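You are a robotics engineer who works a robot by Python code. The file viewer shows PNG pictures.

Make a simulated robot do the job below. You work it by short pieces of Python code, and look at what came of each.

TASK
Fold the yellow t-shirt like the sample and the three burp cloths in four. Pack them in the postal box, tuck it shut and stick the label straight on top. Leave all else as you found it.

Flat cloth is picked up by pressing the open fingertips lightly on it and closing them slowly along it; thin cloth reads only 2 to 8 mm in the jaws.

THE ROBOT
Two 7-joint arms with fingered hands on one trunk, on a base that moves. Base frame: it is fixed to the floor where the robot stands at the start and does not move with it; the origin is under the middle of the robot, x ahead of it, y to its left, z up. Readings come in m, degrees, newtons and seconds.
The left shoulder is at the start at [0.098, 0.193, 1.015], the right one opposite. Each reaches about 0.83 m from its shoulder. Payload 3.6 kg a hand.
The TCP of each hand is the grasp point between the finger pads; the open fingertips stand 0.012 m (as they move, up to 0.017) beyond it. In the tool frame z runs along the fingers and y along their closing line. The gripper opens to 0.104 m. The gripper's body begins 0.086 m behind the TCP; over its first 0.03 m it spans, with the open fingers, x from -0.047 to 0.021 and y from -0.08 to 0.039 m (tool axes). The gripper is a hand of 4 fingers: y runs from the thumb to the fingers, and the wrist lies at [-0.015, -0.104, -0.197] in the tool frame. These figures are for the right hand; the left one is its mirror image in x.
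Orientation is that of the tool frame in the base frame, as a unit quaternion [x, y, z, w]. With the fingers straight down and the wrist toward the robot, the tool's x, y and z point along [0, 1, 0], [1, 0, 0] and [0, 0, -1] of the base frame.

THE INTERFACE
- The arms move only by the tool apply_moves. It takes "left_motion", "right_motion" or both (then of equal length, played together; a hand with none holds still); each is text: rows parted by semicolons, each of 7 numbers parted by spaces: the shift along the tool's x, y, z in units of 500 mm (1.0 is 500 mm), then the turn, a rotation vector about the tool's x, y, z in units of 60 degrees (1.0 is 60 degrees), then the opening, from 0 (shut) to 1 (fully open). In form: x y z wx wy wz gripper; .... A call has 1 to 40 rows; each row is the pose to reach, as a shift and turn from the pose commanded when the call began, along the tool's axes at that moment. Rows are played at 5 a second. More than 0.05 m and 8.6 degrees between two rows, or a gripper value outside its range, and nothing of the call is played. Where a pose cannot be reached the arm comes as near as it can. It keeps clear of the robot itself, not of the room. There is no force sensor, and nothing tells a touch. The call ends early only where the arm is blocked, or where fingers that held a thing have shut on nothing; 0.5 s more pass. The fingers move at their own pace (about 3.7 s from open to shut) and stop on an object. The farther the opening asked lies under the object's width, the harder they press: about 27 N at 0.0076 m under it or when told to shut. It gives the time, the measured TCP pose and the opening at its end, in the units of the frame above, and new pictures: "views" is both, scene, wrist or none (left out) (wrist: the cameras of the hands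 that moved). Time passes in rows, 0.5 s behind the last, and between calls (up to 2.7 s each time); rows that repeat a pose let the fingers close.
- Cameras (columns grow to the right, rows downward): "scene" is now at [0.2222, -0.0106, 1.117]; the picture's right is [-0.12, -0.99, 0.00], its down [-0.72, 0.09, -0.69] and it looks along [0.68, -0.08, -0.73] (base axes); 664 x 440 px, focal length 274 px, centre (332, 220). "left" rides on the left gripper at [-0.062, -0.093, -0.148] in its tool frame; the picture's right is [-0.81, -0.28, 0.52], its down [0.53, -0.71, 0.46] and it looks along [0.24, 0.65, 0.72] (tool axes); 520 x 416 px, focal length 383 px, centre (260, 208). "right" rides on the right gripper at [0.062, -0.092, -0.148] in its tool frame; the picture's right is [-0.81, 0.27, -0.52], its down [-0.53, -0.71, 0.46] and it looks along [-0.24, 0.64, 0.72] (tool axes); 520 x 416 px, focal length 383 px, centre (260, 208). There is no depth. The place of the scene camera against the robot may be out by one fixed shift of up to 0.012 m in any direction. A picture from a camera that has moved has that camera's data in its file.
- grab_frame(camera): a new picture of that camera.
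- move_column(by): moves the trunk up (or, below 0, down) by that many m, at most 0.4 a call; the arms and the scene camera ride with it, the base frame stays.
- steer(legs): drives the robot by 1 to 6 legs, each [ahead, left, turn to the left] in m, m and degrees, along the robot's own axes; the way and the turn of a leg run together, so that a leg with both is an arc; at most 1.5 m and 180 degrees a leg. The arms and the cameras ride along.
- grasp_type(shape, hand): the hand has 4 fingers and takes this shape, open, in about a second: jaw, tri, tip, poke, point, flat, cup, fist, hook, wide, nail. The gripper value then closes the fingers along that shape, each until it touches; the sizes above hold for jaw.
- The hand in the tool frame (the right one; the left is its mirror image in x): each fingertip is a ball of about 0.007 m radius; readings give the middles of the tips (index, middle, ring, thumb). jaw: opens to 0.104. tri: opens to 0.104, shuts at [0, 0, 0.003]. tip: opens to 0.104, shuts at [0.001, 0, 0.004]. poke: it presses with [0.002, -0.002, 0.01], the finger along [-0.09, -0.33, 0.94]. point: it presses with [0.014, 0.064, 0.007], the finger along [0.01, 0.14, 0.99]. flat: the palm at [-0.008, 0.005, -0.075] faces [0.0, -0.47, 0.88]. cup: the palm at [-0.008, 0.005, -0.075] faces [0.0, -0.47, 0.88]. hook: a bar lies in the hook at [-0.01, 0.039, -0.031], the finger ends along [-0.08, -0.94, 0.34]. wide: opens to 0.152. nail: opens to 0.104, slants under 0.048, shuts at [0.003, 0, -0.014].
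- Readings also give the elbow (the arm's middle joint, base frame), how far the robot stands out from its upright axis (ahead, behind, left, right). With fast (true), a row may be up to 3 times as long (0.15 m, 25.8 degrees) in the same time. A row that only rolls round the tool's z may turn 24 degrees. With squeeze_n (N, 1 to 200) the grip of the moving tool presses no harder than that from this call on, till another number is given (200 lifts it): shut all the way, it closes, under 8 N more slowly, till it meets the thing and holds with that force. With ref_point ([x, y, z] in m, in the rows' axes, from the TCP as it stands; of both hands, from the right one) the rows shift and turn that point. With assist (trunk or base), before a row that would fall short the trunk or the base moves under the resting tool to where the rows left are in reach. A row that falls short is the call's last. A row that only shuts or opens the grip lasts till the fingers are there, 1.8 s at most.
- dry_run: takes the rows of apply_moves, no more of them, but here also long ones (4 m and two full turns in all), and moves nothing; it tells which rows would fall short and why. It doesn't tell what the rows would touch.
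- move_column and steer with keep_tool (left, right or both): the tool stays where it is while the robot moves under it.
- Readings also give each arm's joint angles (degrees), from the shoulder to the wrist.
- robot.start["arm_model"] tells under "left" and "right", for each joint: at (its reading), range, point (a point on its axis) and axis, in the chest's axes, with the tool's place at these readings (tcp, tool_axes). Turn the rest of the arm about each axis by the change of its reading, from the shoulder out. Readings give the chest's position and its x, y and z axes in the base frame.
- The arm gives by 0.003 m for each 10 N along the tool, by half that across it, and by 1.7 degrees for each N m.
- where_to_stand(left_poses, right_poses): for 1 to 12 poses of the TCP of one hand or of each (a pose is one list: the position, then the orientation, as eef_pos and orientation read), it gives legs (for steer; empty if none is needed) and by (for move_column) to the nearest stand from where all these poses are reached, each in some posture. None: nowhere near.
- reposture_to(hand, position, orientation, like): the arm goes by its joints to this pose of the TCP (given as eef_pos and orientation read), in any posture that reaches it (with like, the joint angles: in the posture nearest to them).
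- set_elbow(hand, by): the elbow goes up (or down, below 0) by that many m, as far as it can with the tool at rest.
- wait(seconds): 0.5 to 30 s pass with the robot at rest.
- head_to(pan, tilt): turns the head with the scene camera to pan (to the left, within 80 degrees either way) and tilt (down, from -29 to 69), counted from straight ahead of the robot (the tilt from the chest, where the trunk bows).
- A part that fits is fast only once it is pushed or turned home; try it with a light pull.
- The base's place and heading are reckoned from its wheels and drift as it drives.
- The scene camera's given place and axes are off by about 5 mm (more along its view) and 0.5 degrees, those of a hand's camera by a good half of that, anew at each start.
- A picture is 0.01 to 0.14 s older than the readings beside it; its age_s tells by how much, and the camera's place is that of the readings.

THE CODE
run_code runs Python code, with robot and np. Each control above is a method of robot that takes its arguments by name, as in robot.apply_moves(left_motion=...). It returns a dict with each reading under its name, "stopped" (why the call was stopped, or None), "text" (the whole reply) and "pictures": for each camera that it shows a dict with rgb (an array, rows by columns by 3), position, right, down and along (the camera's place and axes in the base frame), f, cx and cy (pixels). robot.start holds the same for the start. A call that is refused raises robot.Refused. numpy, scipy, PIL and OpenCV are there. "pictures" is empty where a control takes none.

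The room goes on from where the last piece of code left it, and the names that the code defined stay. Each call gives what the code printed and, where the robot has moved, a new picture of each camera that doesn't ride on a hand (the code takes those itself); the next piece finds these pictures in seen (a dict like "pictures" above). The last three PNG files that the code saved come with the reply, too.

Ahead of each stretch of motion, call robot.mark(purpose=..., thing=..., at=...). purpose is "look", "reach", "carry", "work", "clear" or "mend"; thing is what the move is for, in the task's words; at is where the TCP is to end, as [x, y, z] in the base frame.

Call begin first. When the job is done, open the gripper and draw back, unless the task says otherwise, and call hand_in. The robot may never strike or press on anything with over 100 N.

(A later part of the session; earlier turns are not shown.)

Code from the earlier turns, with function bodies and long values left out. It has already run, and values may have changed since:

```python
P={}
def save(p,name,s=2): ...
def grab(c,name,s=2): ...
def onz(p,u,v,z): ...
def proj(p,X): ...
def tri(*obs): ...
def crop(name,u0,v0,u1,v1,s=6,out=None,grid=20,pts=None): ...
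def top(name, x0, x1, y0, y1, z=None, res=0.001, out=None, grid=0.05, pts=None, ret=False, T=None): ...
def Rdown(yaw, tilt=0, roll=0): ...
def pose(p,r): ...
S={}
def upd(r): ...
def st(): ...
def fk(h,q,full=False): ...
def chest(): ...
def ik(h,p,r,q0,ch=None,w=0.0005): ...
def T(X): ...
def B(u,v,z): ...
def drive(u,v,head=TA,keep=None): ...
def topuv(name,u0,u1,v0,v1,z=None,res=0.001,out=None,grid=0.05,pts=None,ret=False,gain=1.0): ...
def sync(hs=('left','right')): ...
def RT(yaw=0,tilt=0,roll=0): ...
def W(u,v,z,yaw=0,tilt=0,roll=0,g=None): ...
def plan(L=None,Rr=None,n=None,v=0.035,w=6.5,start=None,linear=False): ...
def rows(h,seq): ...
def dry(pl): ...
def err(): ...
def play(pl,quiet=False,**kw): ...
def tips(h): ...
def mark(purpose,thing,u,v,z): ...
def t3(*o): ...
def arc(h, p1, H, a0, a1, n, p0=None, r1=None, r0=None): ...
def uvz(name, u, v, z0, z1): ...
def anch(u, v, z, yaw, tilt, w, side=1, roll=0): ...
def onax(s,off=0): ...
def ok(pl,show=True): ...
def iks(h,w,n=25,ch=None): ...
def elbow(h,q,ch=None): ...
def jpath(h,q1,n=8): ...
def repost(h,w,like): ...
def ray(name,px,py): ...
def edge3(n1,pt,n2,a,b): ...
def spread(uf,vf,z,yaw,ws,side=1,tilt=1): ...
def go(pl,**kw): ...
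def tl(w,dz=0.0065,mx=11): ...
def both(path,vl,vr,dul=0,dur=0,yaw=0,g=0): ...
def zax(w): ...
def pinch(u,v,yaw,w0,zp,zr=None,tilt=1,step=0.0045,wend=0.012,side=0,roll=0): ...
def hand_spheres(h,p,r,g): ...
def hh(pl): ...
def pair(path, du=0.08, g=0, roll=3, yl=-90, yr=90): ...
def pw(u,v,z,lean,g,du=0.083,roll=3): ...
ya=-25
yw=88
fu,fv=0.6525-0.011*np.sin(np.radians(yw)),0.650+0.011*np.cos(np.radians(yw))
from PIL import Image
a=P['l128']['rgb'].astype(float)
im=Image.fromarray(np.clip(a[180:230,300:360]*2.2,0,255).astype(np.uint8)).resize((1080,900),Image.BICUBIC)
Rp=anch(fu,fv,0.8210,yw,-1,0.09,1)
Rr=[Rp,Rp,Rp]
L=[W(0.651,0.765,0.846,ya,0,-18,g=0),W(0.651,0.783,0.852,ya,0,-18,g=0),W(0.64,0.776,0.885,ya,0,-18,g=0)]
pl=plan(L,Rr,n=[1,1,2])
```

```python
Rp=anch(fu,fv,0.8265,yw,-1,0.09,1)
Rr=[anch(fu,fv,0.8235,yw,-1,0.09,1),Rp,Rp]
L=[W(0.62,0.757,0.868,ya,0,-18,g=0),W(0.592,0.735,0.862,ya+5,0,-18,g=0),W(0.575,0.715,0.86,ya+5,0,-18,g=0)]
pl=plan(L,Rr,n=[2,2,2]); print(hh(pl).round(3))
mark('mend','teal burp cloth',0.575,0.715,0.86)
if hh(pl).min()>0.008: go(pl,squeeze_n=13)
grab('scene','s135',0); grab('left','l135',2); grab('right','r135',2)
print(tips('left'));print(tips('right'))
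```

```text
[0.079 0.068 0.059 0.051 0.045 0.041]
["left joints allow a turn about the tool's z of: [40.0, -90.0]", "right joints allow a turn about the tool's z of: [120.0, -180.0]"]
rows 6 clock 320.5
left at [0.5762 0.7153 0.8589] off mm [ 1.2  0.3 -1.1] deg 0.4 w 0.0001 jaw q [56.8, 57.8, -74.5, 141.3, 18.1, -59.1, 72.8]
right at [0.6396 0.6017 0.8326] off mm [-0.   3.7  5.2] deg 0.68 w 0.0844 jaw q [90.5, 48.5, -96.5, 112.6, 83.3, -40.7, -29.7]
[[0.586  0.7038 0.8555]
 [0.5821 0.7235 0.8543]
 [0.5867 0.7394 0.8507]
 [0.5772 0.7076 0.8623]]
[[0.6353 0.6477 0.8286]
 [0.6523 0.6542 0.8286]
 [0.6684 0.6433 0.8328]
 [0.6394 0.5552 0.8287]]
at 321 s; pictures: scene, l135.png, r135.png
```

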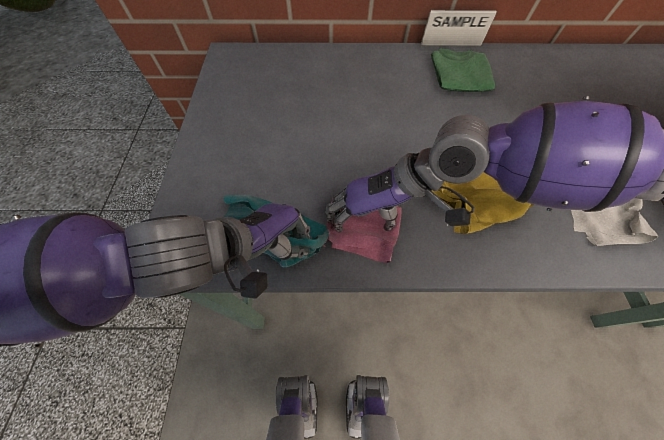

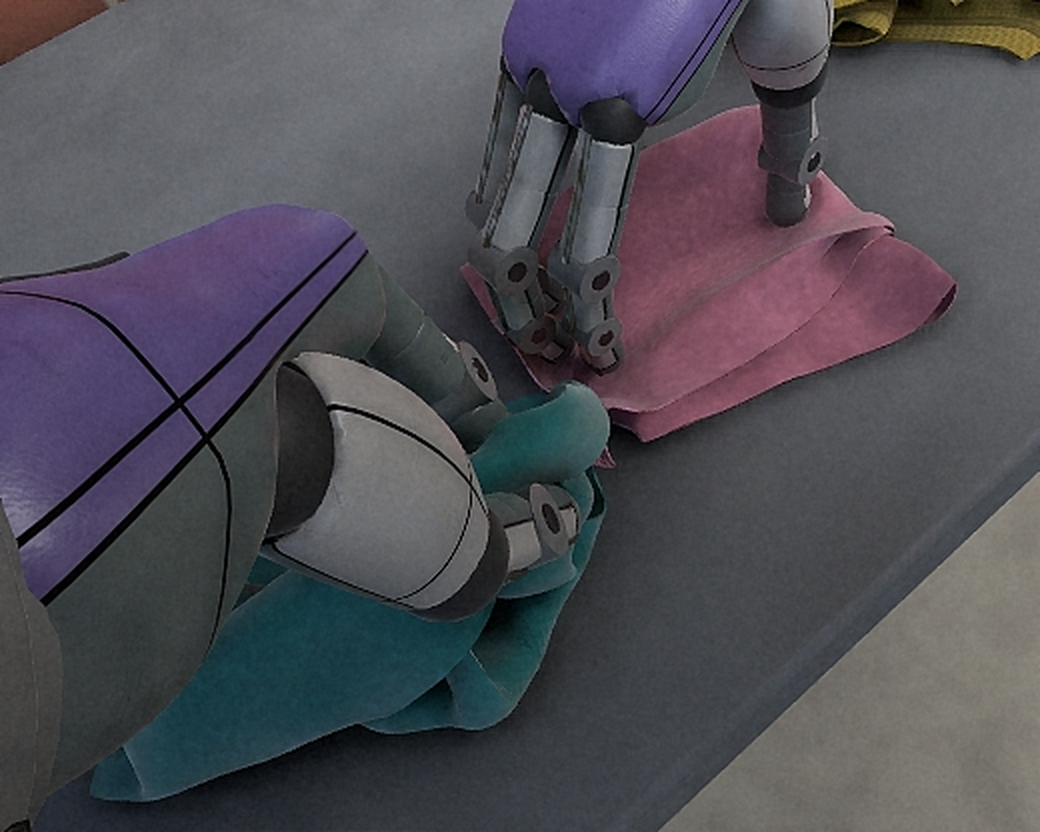

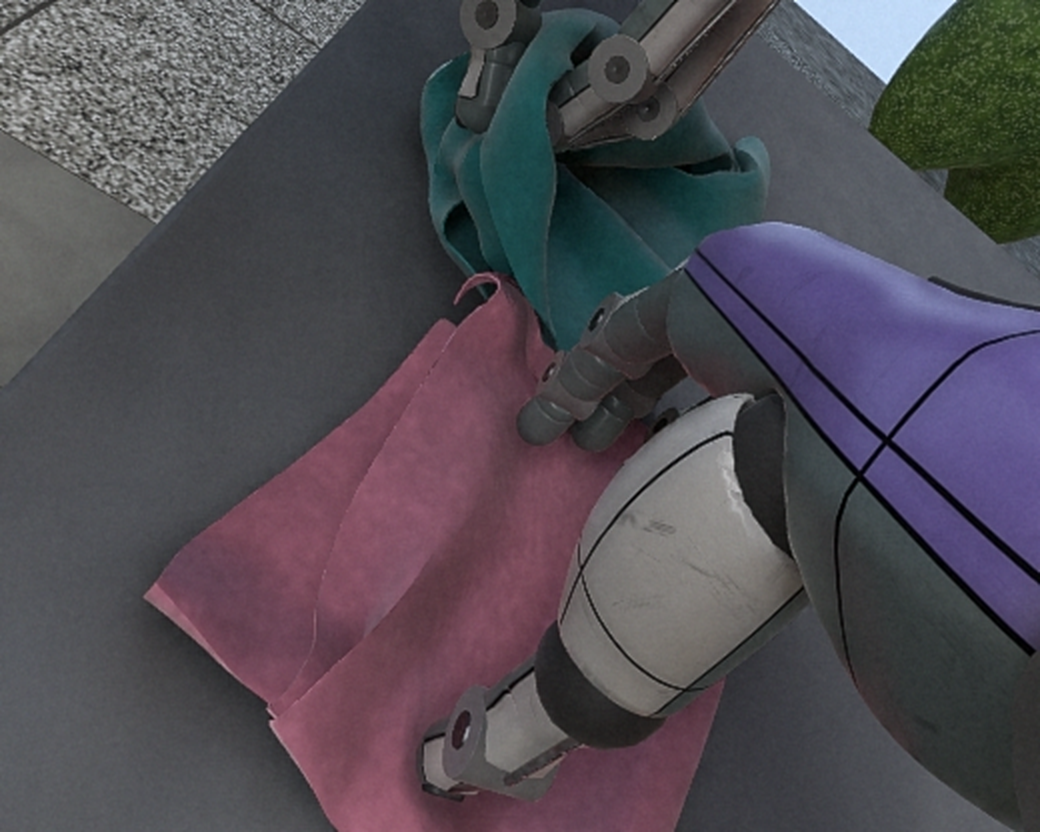

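```python
crop('r135',215,110,315,200,10,out='c1.png',grid=10)
crop('l135',220,160,330,260,9,out='c2.png',grid=10)
crop('s135',290,195,360,275,12,out='c3.png',grid=10)
```

```text
at 321 s; pictures: c1.png, c2.png, c3.png
```

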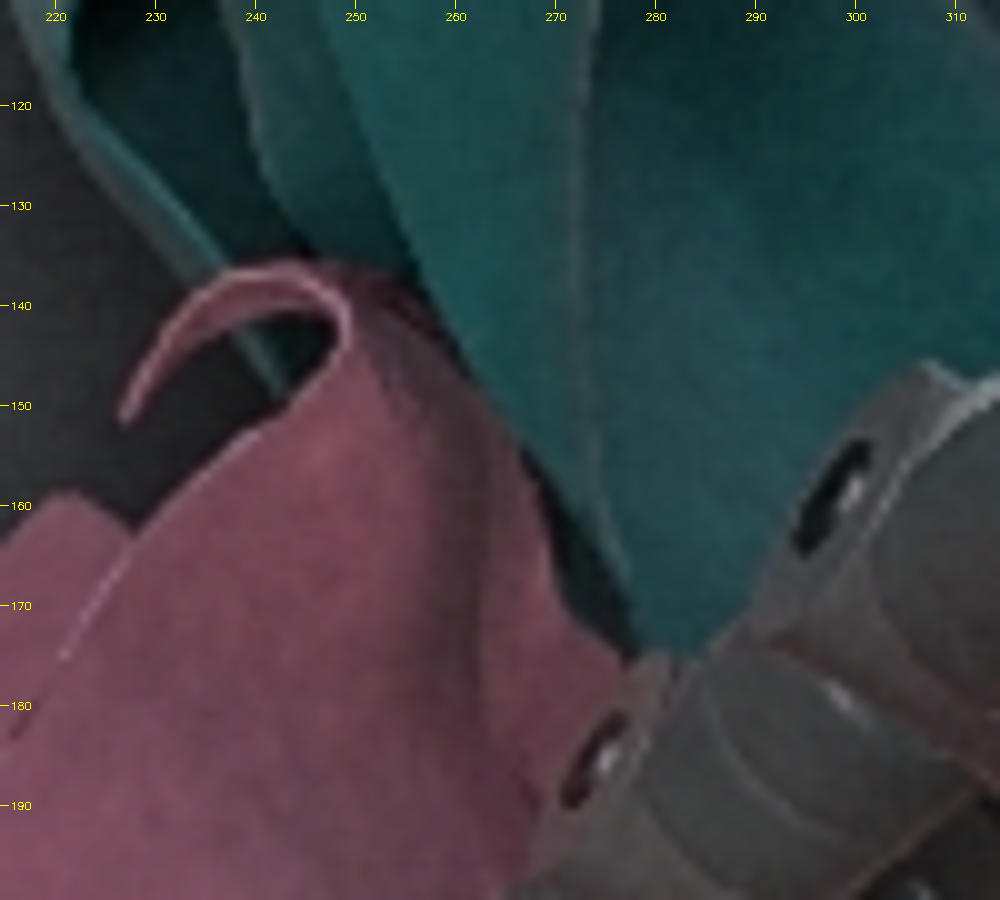

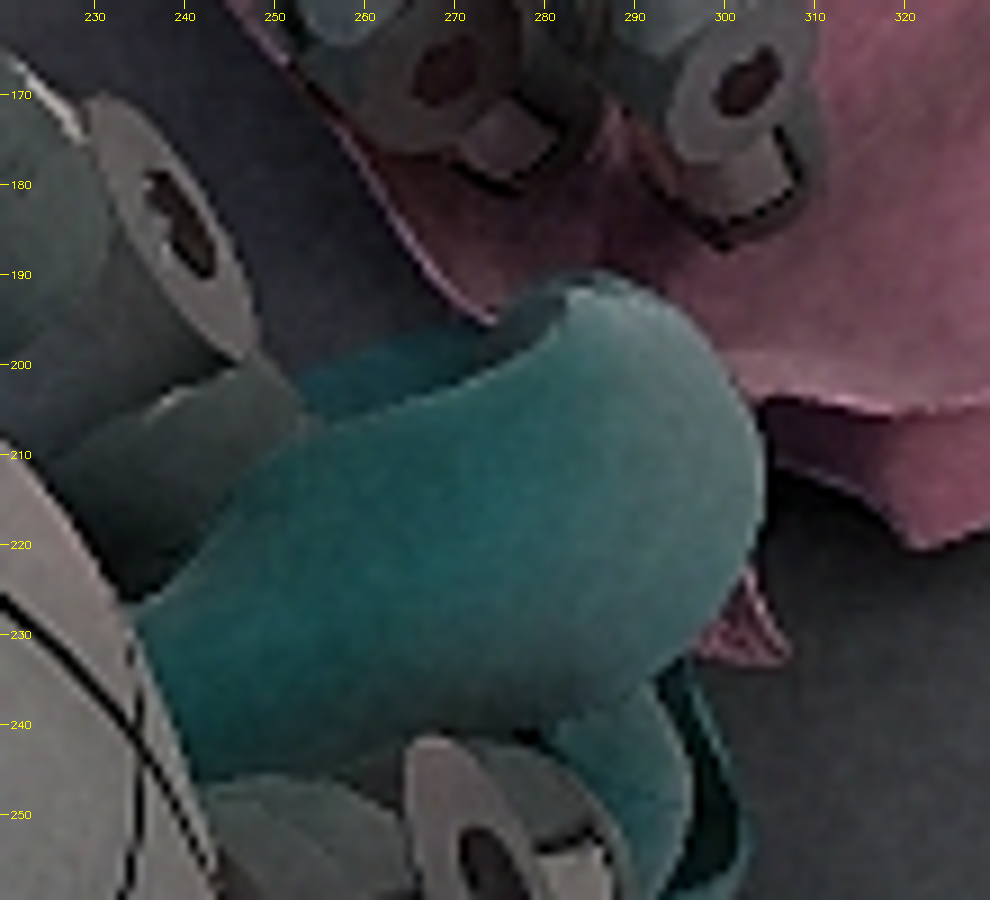

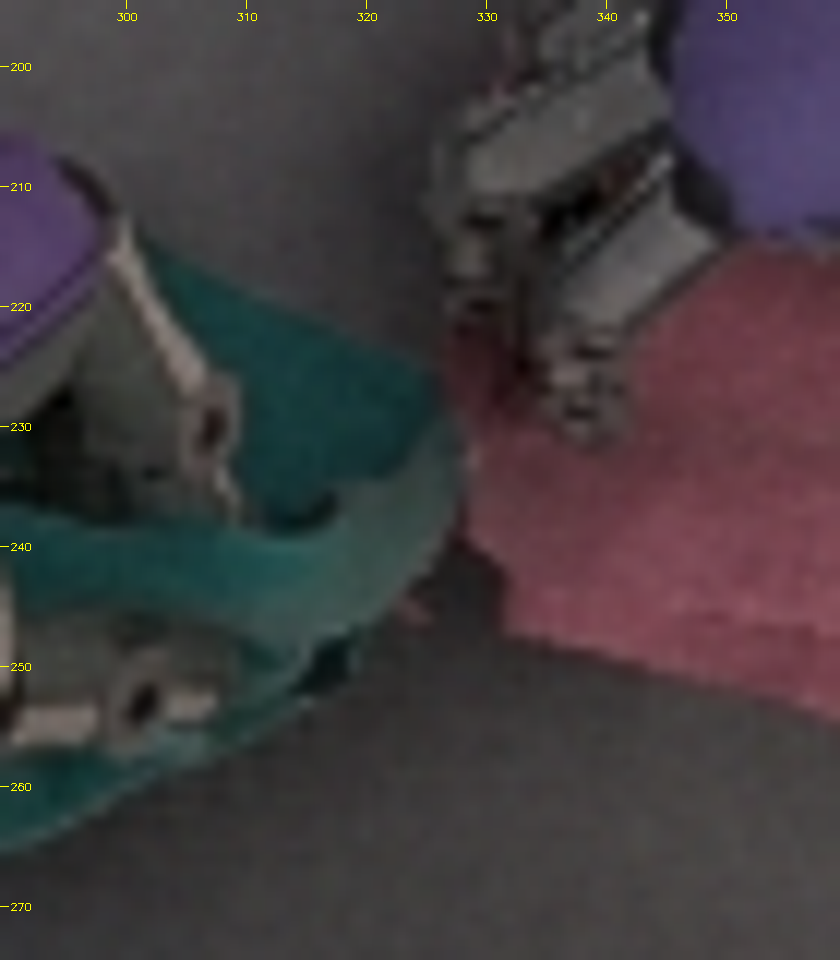

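```python
Rr=[anch(0.645,0.652,0.8305,88,0,0.088,1),anch(0.70,0.642,0.8305,94,0,0.088,1),anch(0.785,0.625,0.8305,101,0,0.088,1)]
L=[W(0.595,0.735,0.872,-20,0,-14,g=0),W(0.665,0.735,0.882,-15,0,-6,g=0),W(0.755,0.72,0.882,-10,0,0,g=0)]
pl=plan(L,Rr,n=[2,3,4]); print(hh(pl).round(3))
mark('mend','pink burp cloth',0.795,0.574,0.8305)
if hh(pl).min()>0.008: go(pl)
grab('scene','s136',2); grab('left','l136',2); grab('right','r136',2)
```

```text
[0.048 0.05  0.051 0.054 0.058 0.061 0.061 0.061 0.06 ]
["left joints allow a turn about the tool's z of: [210.0, -120.0]", "right joints allow a turn about the tool's z of: [40.0, -40.0]"]
rows 9 clock 322.9
left at [0.7561 0.7199 0.882 ] off mm [ 1.1 -0.1  0. ] deg 0.17 w 0.0 jaw q [76.9, 36.6, -71.5, 113.8, 28.8, -78.3, 62.1]
right at [0.7945 0.5762 0.8334] off mm [-0.4  1.8  2.9] deg 0.28 w 0.0892 jaw q [91.9, 28.9, -85.3, 62.6, 113.1, -64.3, -79.6]
at 324 s; pictures: scene, s136.png, l136.png, r136.png
```

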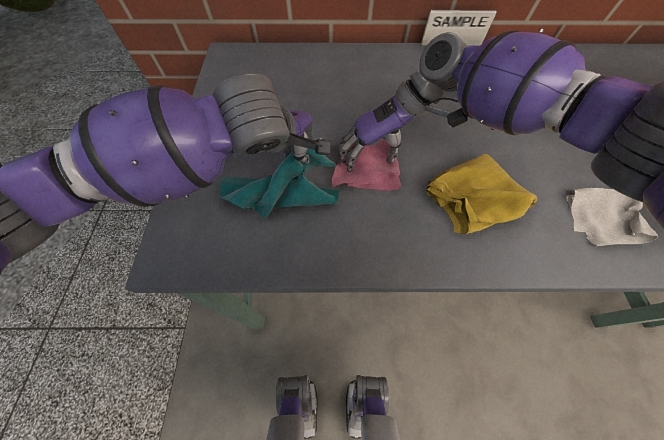

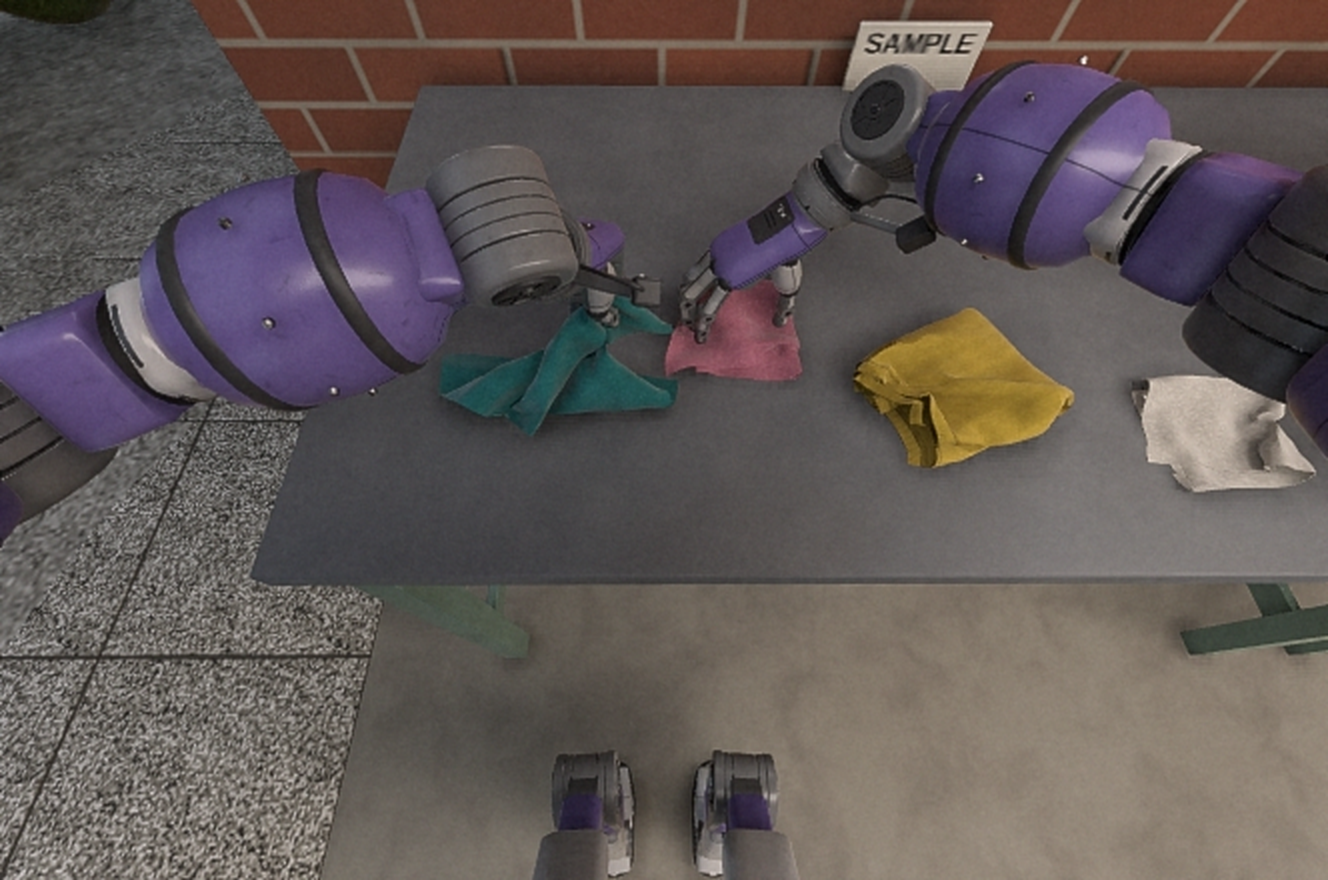

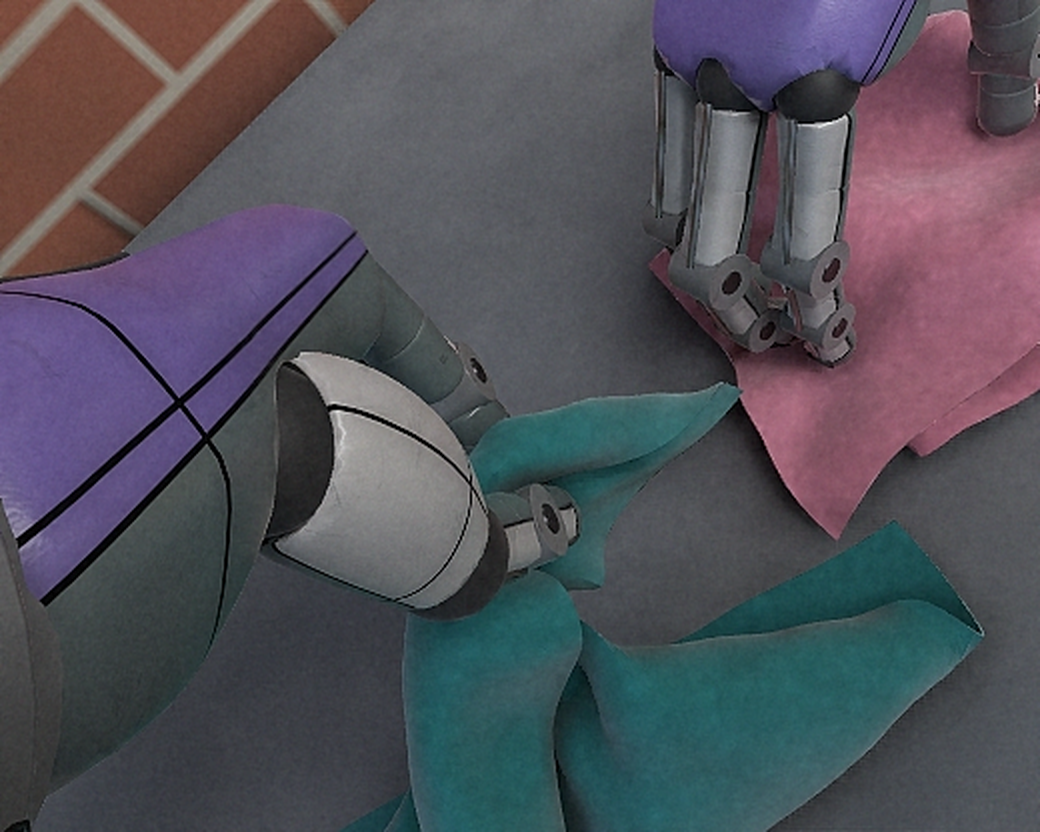

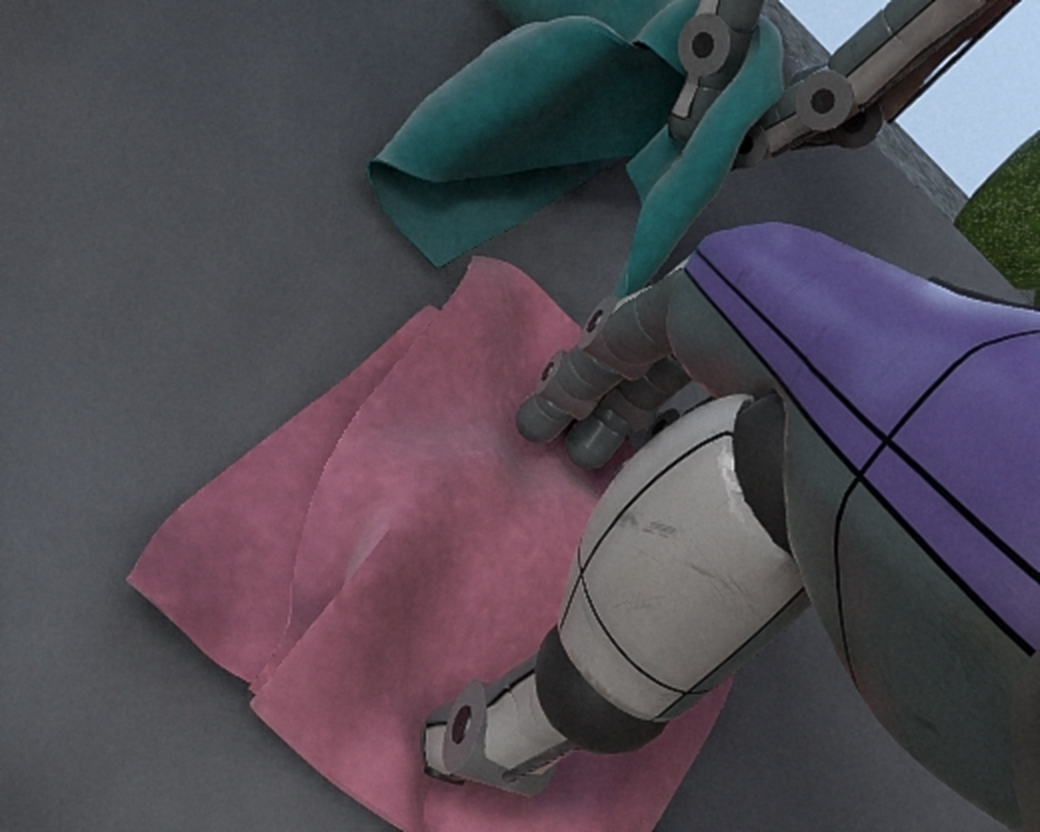

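```python
grab('left','l137',0); grab('left','l138',0); grab('left','l139',0)
a=np.mean([P[k]['rgb'].astype(float) for k in ('l136','l137','l138','l139')],axis=0)
Image.fromarray(np.clip(a[172:217,340:394]*1.7,0,255).astype(np.uint8)).resize((1080,900),Image.BICUBIC).save('c1.png')
topuv('s136',0.62,0.90,0.48,0.94,z=0.826,res=0.00042,out='c2.png',grid=0.02,gain=1.4)
crop('s136',210,140,350,228,8,out='c3.png',grid=10)
print('B',t3(('s136',338,189.5),('l136',447,259.5),('r136',219,133.5)))
print('A',t3(('s136',336,165),('l136',369,194)))
```

```text
B (array([0.731 , 0.6452, 0.8254]), [0.0014, 0.0006, 0.0008])
A (array([0.7779, 0.6506, 0.8477]), [0.0009, 0.0009])
at 324 s; pictures: c1.png, c2.png, c3.png
```

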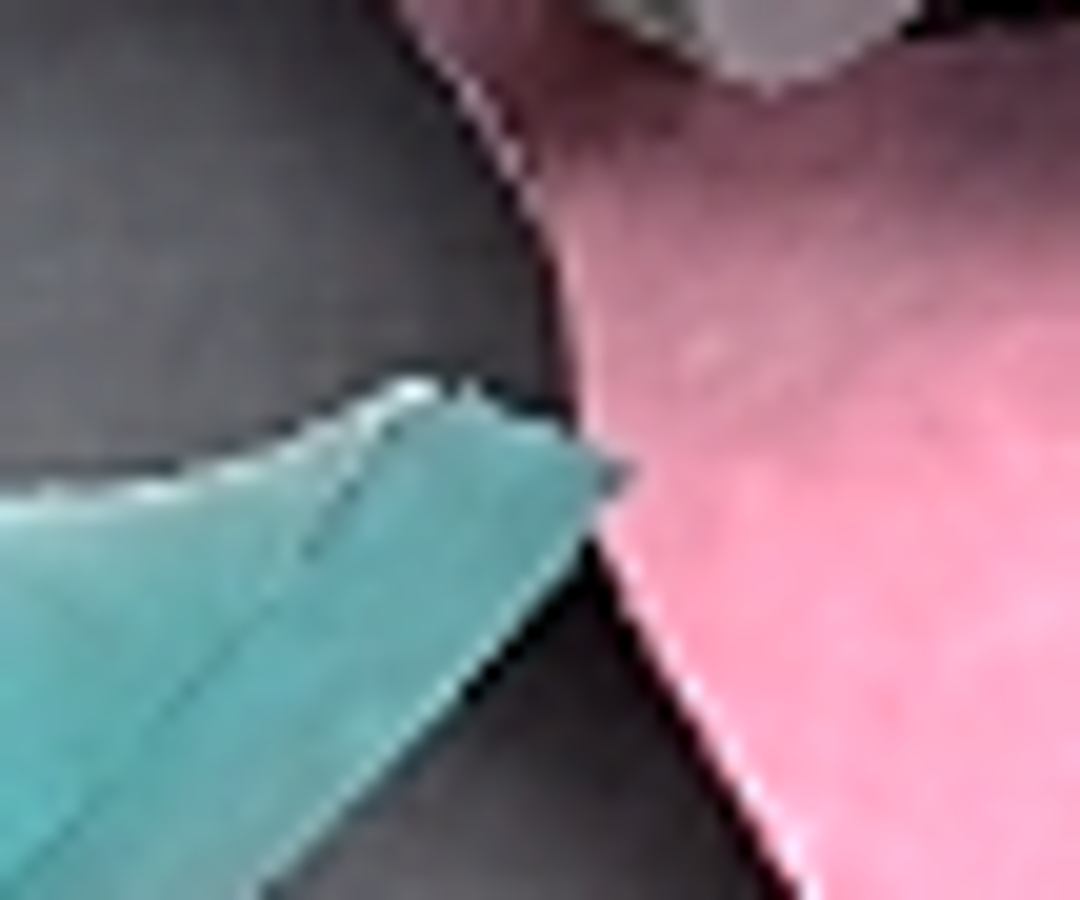

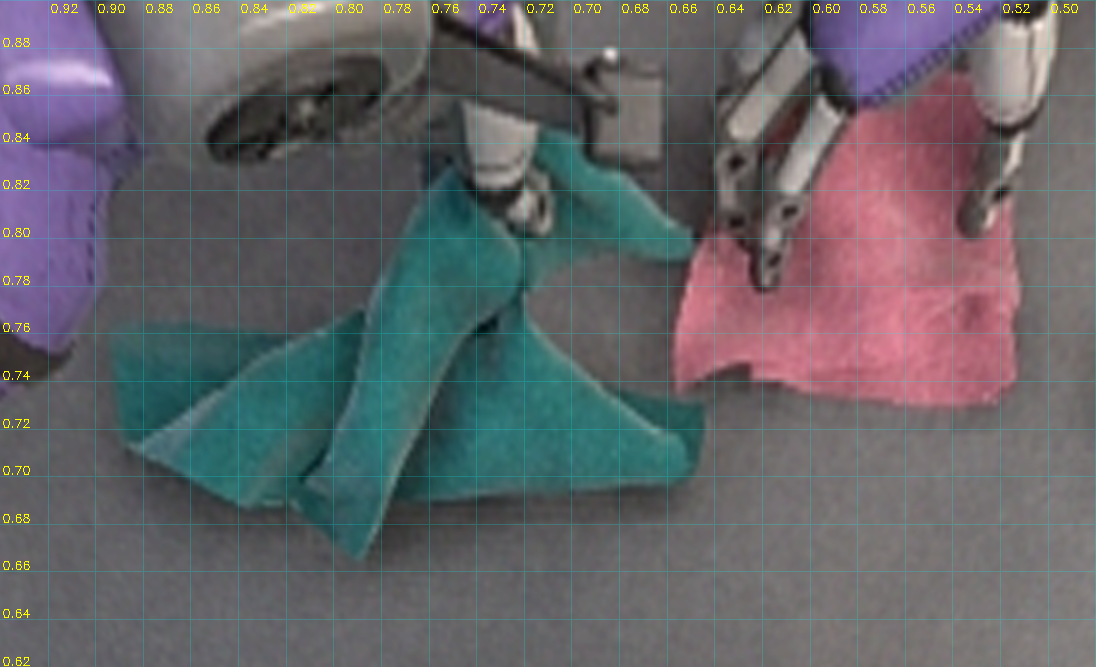

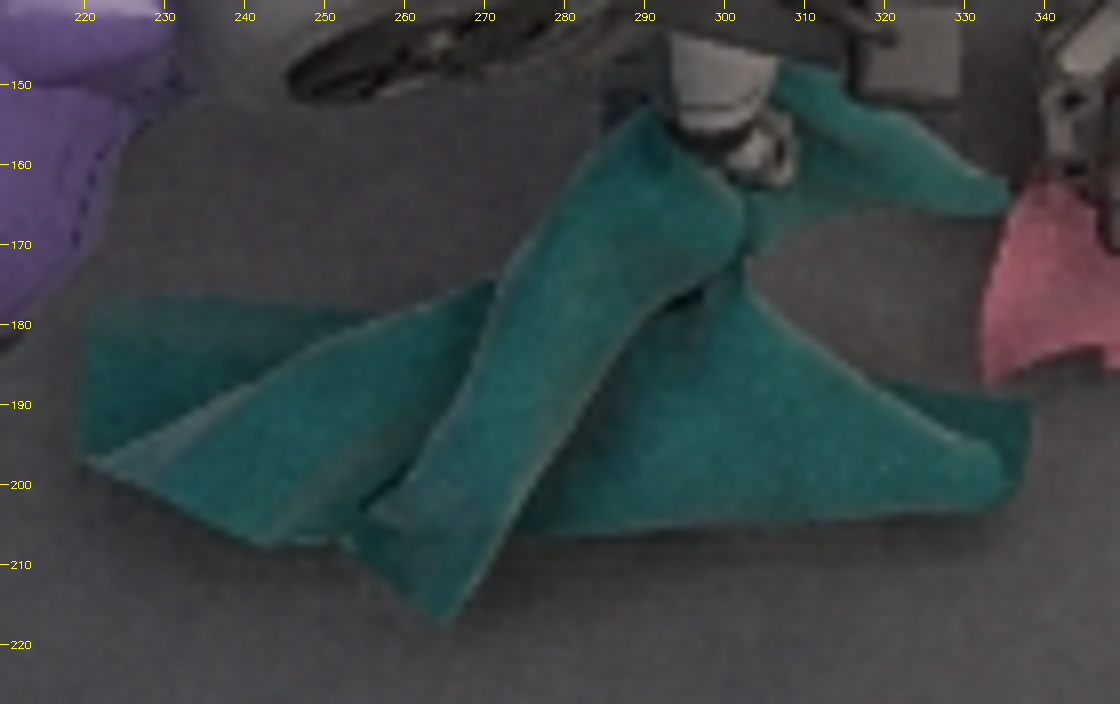

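```python
L=[W(0.765,0.722,0.855,-10,0,0,g=0),W(0.765,0.722,0.852,-10,0,0,g=0.03),W(0.765,0.727,0.885,-12,0,0,g=0.035),W(0.77,0.89,0.935,-40,0,0,g=0.035)]
Rr=[anch(0.785,0.625,0.85,101,0,0.088,1),W(0.785,0.572,0.885,90,0,0,g=0.07),W(0.76,0.575,0.92,65,0,0,g=0.055),W(0.70,0.62,0.95,15,0,0,g=0.04)]
pl=plan(L,Rr,n=[2,3,4,8]); print(hh(pl).round(3))
mark('clear','teal burp cloth',0.77,0.89,0.935)
if hh(pl).min()>0.008: go(pl)
grab('scene','s140',0); grab('left','l140',2); grab('right','r140',2)
topuv('s140',0.60,0.90,0.48,0.96,z=0.826,res=0.00044,out='c2.png',grid=0.02,gain=1.4)
```

```text
[0.052 0.047 0.048 0.05  0.051 0.053 0.053 0.055 0.058 0.063 0.072 0.085
 0.102 0.122 0.145 0.169 0.197]
["left joints allow a turn about the tool's z of: [160.0, -160.0]", "right joints allow a turn about the tool's z of: [100.0, -230.0]"]
rows 17 clock 327.6
left at [0.7709 0.8897 0.9349] off mm [ 0.9 -0.3 -0.1] deg 0.62 w 0.0338 jaw q [83.3, 65.7, -67.0, 106.2, 78.2, -50.7, -2.2]
right at [0.6998 0.6208 0.9496] off mm [-0.2  0.8 -0.4] deg 0.36 w 0.0404 jaw q [103.3, 39.2, -93.0, 128.6, 40.9, -79.1, 79.2]
at 328 s; pictures: scene, l140.png, r140.png, c2.png
```

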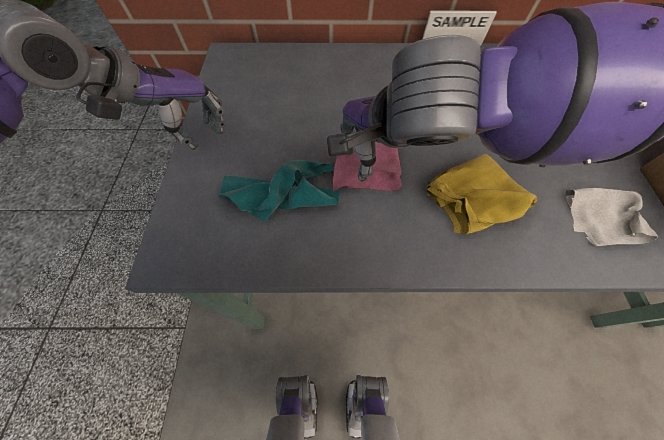

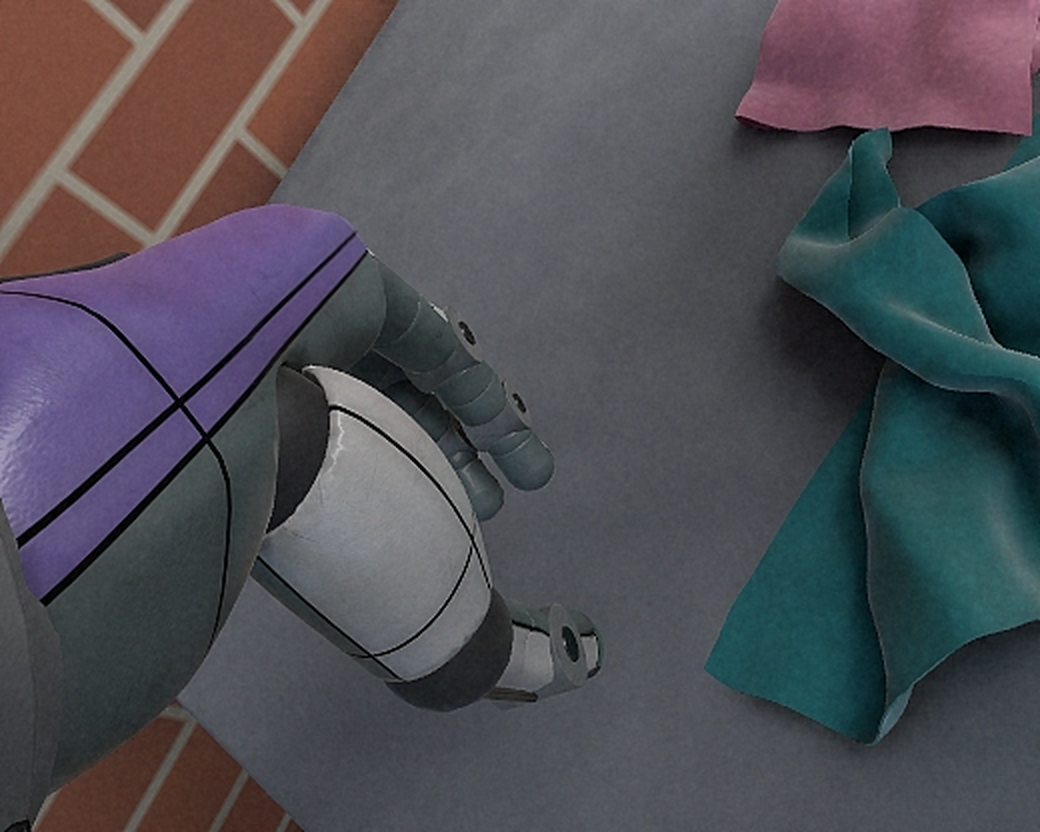

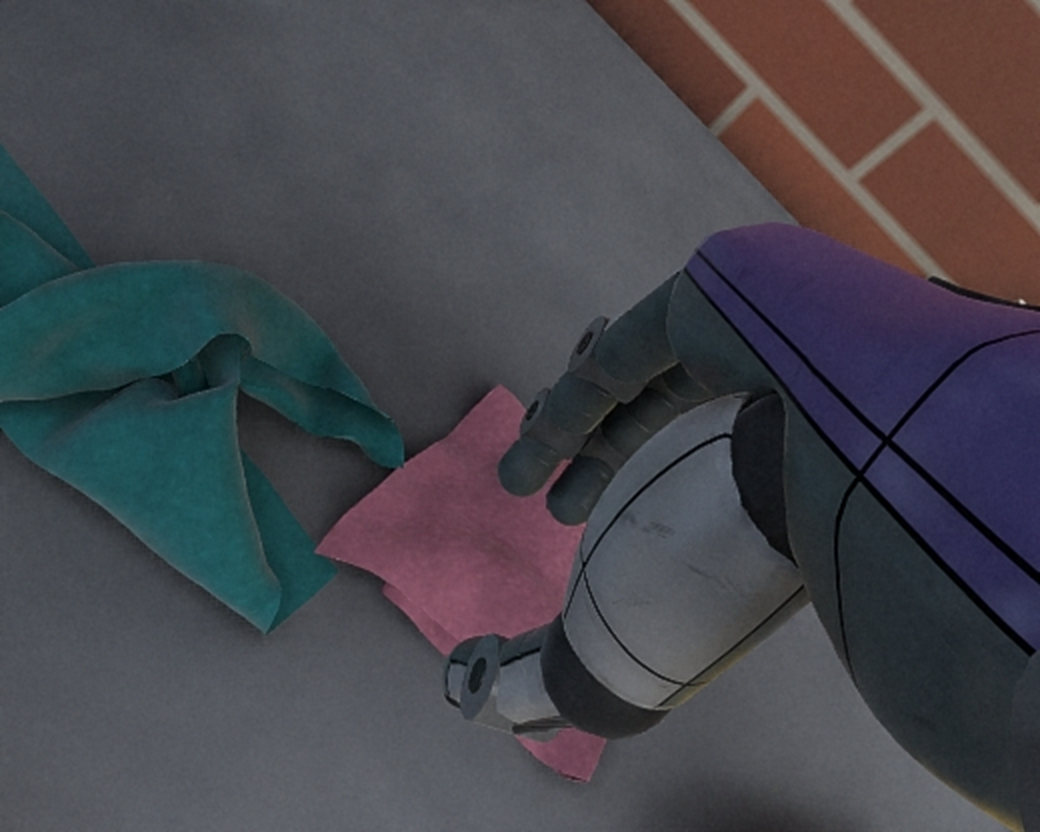

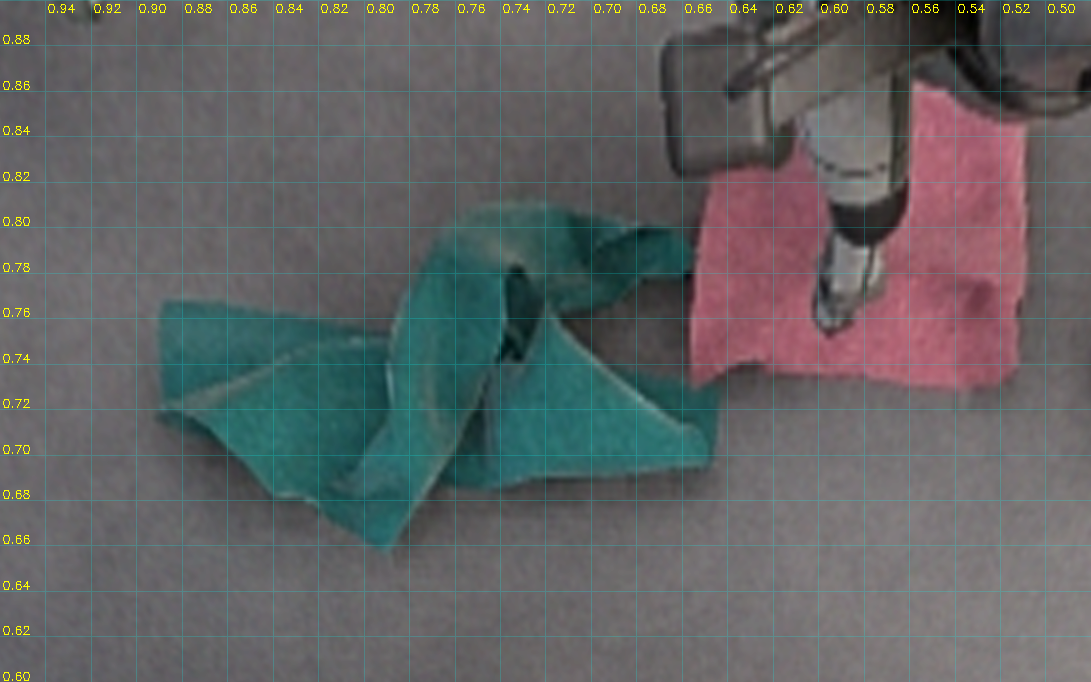

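```python
for k in ('s141','s142','s143'): grab('scene',k,0)
def avgcrop(names,x0,y0,x1,y1,s,gain=1.5,out='c1.png',grid=10):
    from PIL import ImageDraw
    a=np.mean([P[k]['rgb'].astype(float) for k in names],axis=0)
    im=Image.fromarray(np.clip(a[y0:y1,x0:x1]*gain,0,255).astype(np.uint8)).resize(((x1-x0)*s,(y1-y0)*s),Image.BICUBIC)
    d=ImageDraw.Draw(im)
    for x in range(-(-x0//grid)*grid,x1,grid): d.line([((x-x0)*s,0),((x-x0)*s,8)],fill='yellow'); d.text(((x-x0)*s+2,10),str(x),fill='yellow')
    for y in range(-(-y0//grid)*grid,y1,grid): d.line([(0,(y-y0)*s),(8,(y-y0)*s)],fill='yellow'); d.text((10,(y-y0)*s-5),str(y),fill='yellow')
    im.save(out)
avgcrop(['s140','s141','s142','s143'],212,152,322,228,11,1.7)
avgcrop(['l140'],330,40,520,390,3,1.5,'c2.png',20)
print('C',t3(('s140',223,175.5),('l140',352.5,335)))
```

```text
C (array([0.7623, 0.8885, 0.8339]), [0.0008, 0.0008])
at 328 s; pictures: c1.png, c2.png
```

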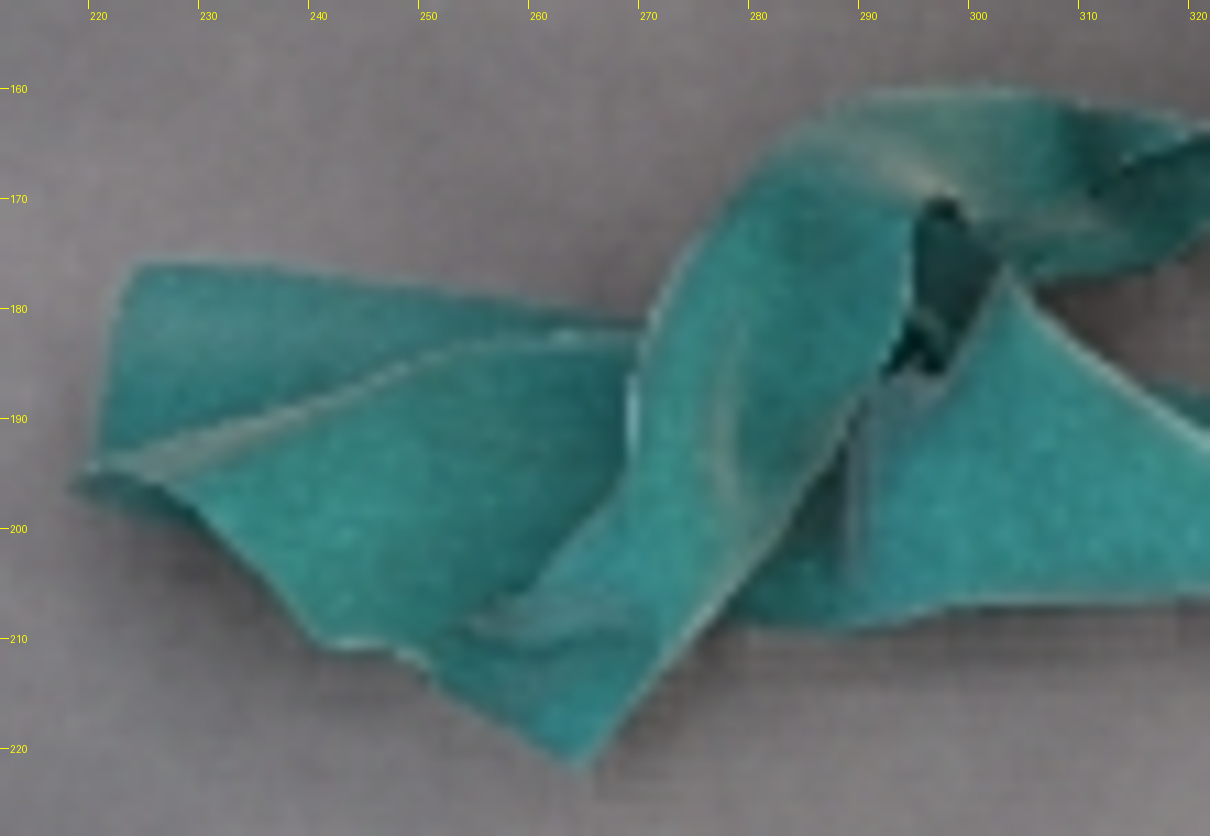

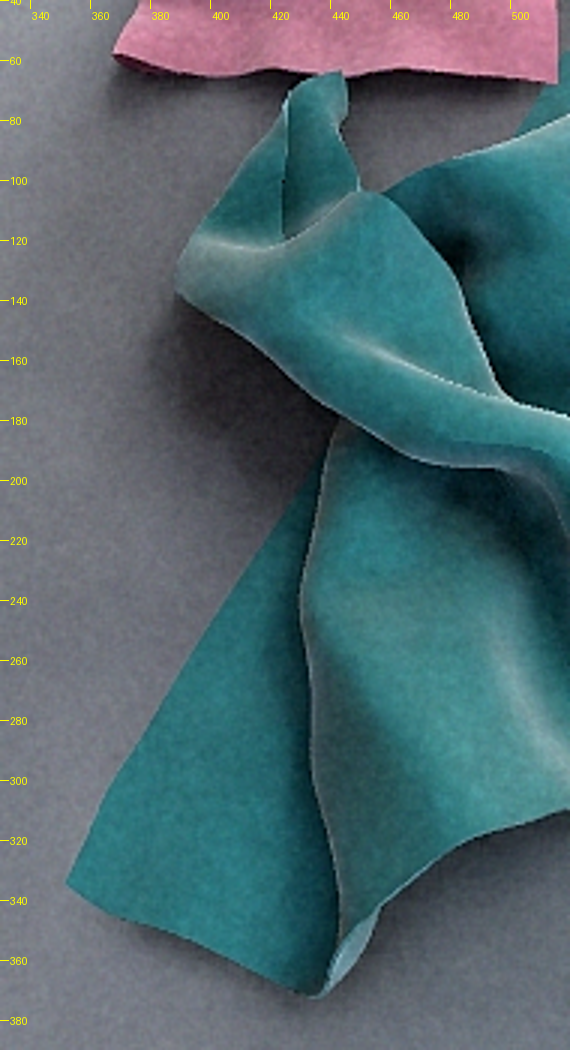

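```python
def chk(h,ws,q=None):
    q=np.array(S[h+'_joint angles']) if q is None else q
    for w in ws:
        q2,e=ik(h,w[0],w[1],q)
        print(h,T(w[0]).round(3),q2.round(0),round(float(e),4))
        if e<0.003: q=q2
chk('right',[W(0.70,0.79,0.84,10,15),W(0.645,0.79,0.83,10,1),W(0.70,0.70,0.95,35),W(0.78,0.68,1.06,45),W(0.91,0.68,0.92,45),W(0.79,0.68,0.84,45,-20),W(0.865,0.78,0.83,90),W(0.865,0.66,0.96,90),W(0.865,0.53,0.84,90,30),W(0.785,0.78,0.83,90),W(0.785,0.53,0.84,90,30)])
chk('left',[W(0.74,0.865,0.85,-90),W(0.74,0.865,0.83,-135),W(0.76,0.87,0.95,-80),W(0.78,0.88,1.06,-45),W(0.91,0.88,0.92,-45),W(0.785,0.78,0.83,-90),W(0.785,0.53,0.84,-90,-30),W(0.865,0.78,0.83,-90),W(0.865,0.53,0.84,-90,-30)])
print([ (j['range']) for j in robot.start['arm_model']['right']['joints']] if 'joints' in robot.start['arm_model']['right'] else robot.start['arm_model']['right'].keys())
```

```text
right [0.7  0.79 0.84] [  87.    5. -105.  102.    8.  -87.   99.] 0.0
right [0.645 0.79  0.83 ] [  85.    4. -101.  105.   21.  -90.   96.] 0.0
right [0.7  0.7  0.95] [101.  29. -90. 120.  46. -70.  61.] 0.0
right [0.78 0.68 1.06] [110.  30. -78. 102.  72. -68.  29.] 0.0
right [0.91 0.68 0.92] [ 98.  14. -79.  58.  75. -51.  -3.] 0.0
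right [0.79 0.68 0.84] [ 95.  14. -89.  72.  69. -65.  16.] 0.0
right [0.865 0.78  0.83 ] [ 95. -14. -84.  11. 113. -59. -79.] 0.0212
right [0.865 0.66  0.96 ] [ 98.  12. -65.  48.  96. -76. -61.] 0.0
right [0.865 0.53  0.84 ] [  87.   16.  -58.   11.  128.  -85. -113.] 0.0225
right [0.785 0.78  0.83 ] [ 84.   3. -73.  56.  85. -59. -50.] 0.0
right [0.785 0.53  0.84 ] [ 66.  32. -41.  54. 117. -78. -95.] 0.0
left [0.74  0.865 0.85 ] [ 75.  52. -63.  85. 102. -68. -70.] 0.0
left [0.74  0.865 0.83 ] [  83.   36.  -69.   62.  102.  -95. -113.] 0.0
left [0.76 0.87 0.95] [ 84.  56. -60.  92. 103. -71. -53.] 0.0
left [0.78 0.88 1.06] [ 94.  61. -56. 104.  88. -71.  -6.] 0.0
left [0.91 0.88 0.92] [ 89.  38. -60.  60.  86. -60. -33.] 0.0
left [0.785 0.78  0.83 ] [ 78.  35. -63.  73.  95. -68. -67.] 0.0
left [0.785 0.53  0.84 ] [ 96. -21. -90.  25.  82. -72. -44.] 0.0044
left [0.865 0.78  0.83 ] [ 88.  17. -61.  32.  98. -75. -87.] 0.0
left [0.865 0.53  0.84 ] [ 98. -21. -90.  17.  85. -67. -53.] 0.0545
dict_keys(['at', 'range', 'point', 'axis', 'slides', 'tcp', 'tool_axes'])
at 328 s; pictures: none, as the robot has not moved
```

```python
yd=18
Rr=[W(0.685,0.74,0.915,yd,10,g=0.015),anch(0.670,0.790,0.86,yd,20,0.01,-1),anch(0.670,0.790,0.8312,yd,20,0.01,-1),anch(0.648,0.786,0.8312,yd,20,0.022,-1),anch(0.622,0.780,0.8312,yd,16,0.038,-1)]
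Lw=W(0.79,0.925,0.935,-62,0,g=0.035)
L=[Lw]*5
pl=plan(L,Rr,n=[5,4,3,2,3]); print(hh(pl).round(3))
mark('reach','teal burp cloth',0.647,0.788,0.838)
if hh(pl).min()>0.008: go(pl)
grab('scene','s144',0); grab('left','l144',2); grab('right','r144',2)
topuv('s144',0.56,0.86,0.58,0.96,z=0.826,res=0.0004,out='c2.png',grid=0.02,gain=1.4)
print(tips('right'))
```

```text
[0.18  0.166 0.153 0.141 0.129 0.121 0.115 0.114 0.116 0.119 0.122 0.123
 0.125 0.13  0.133 0.134 0.135]
["left joints allow a turn about the tool's z of: [130.0, -200.0]", "right joints allow a turn about the tool's z of: [80.0, -150.0]"]
rows 17 clock 331.5
left at [0.7905 0.9249 0.9343] off mm [ 0.5 -0.1 -0.7] deg 0.26 w 0.0338 jaw q [84.7, 60.7, -63.1, 87.0, 101.5, -61.9, -45.4]
right at [0.6452 0.7891 0.8407] off mm [-0.1  1.5  2.3] deg 0.41 w 0.0417 jaw q [86.1, 6.9, -109.2, 112.4, 2.5, -89.1, 99.5]
[[0.6679 0.8023 0.8439]
 [0.674  0.7873 0.844 ]
 [0.6765 0.7711 0.8479]
 [0.6175 0.7802 0.8299]]
at 332 s; pictures: scene, l144.png, r144.png, c2.png
```

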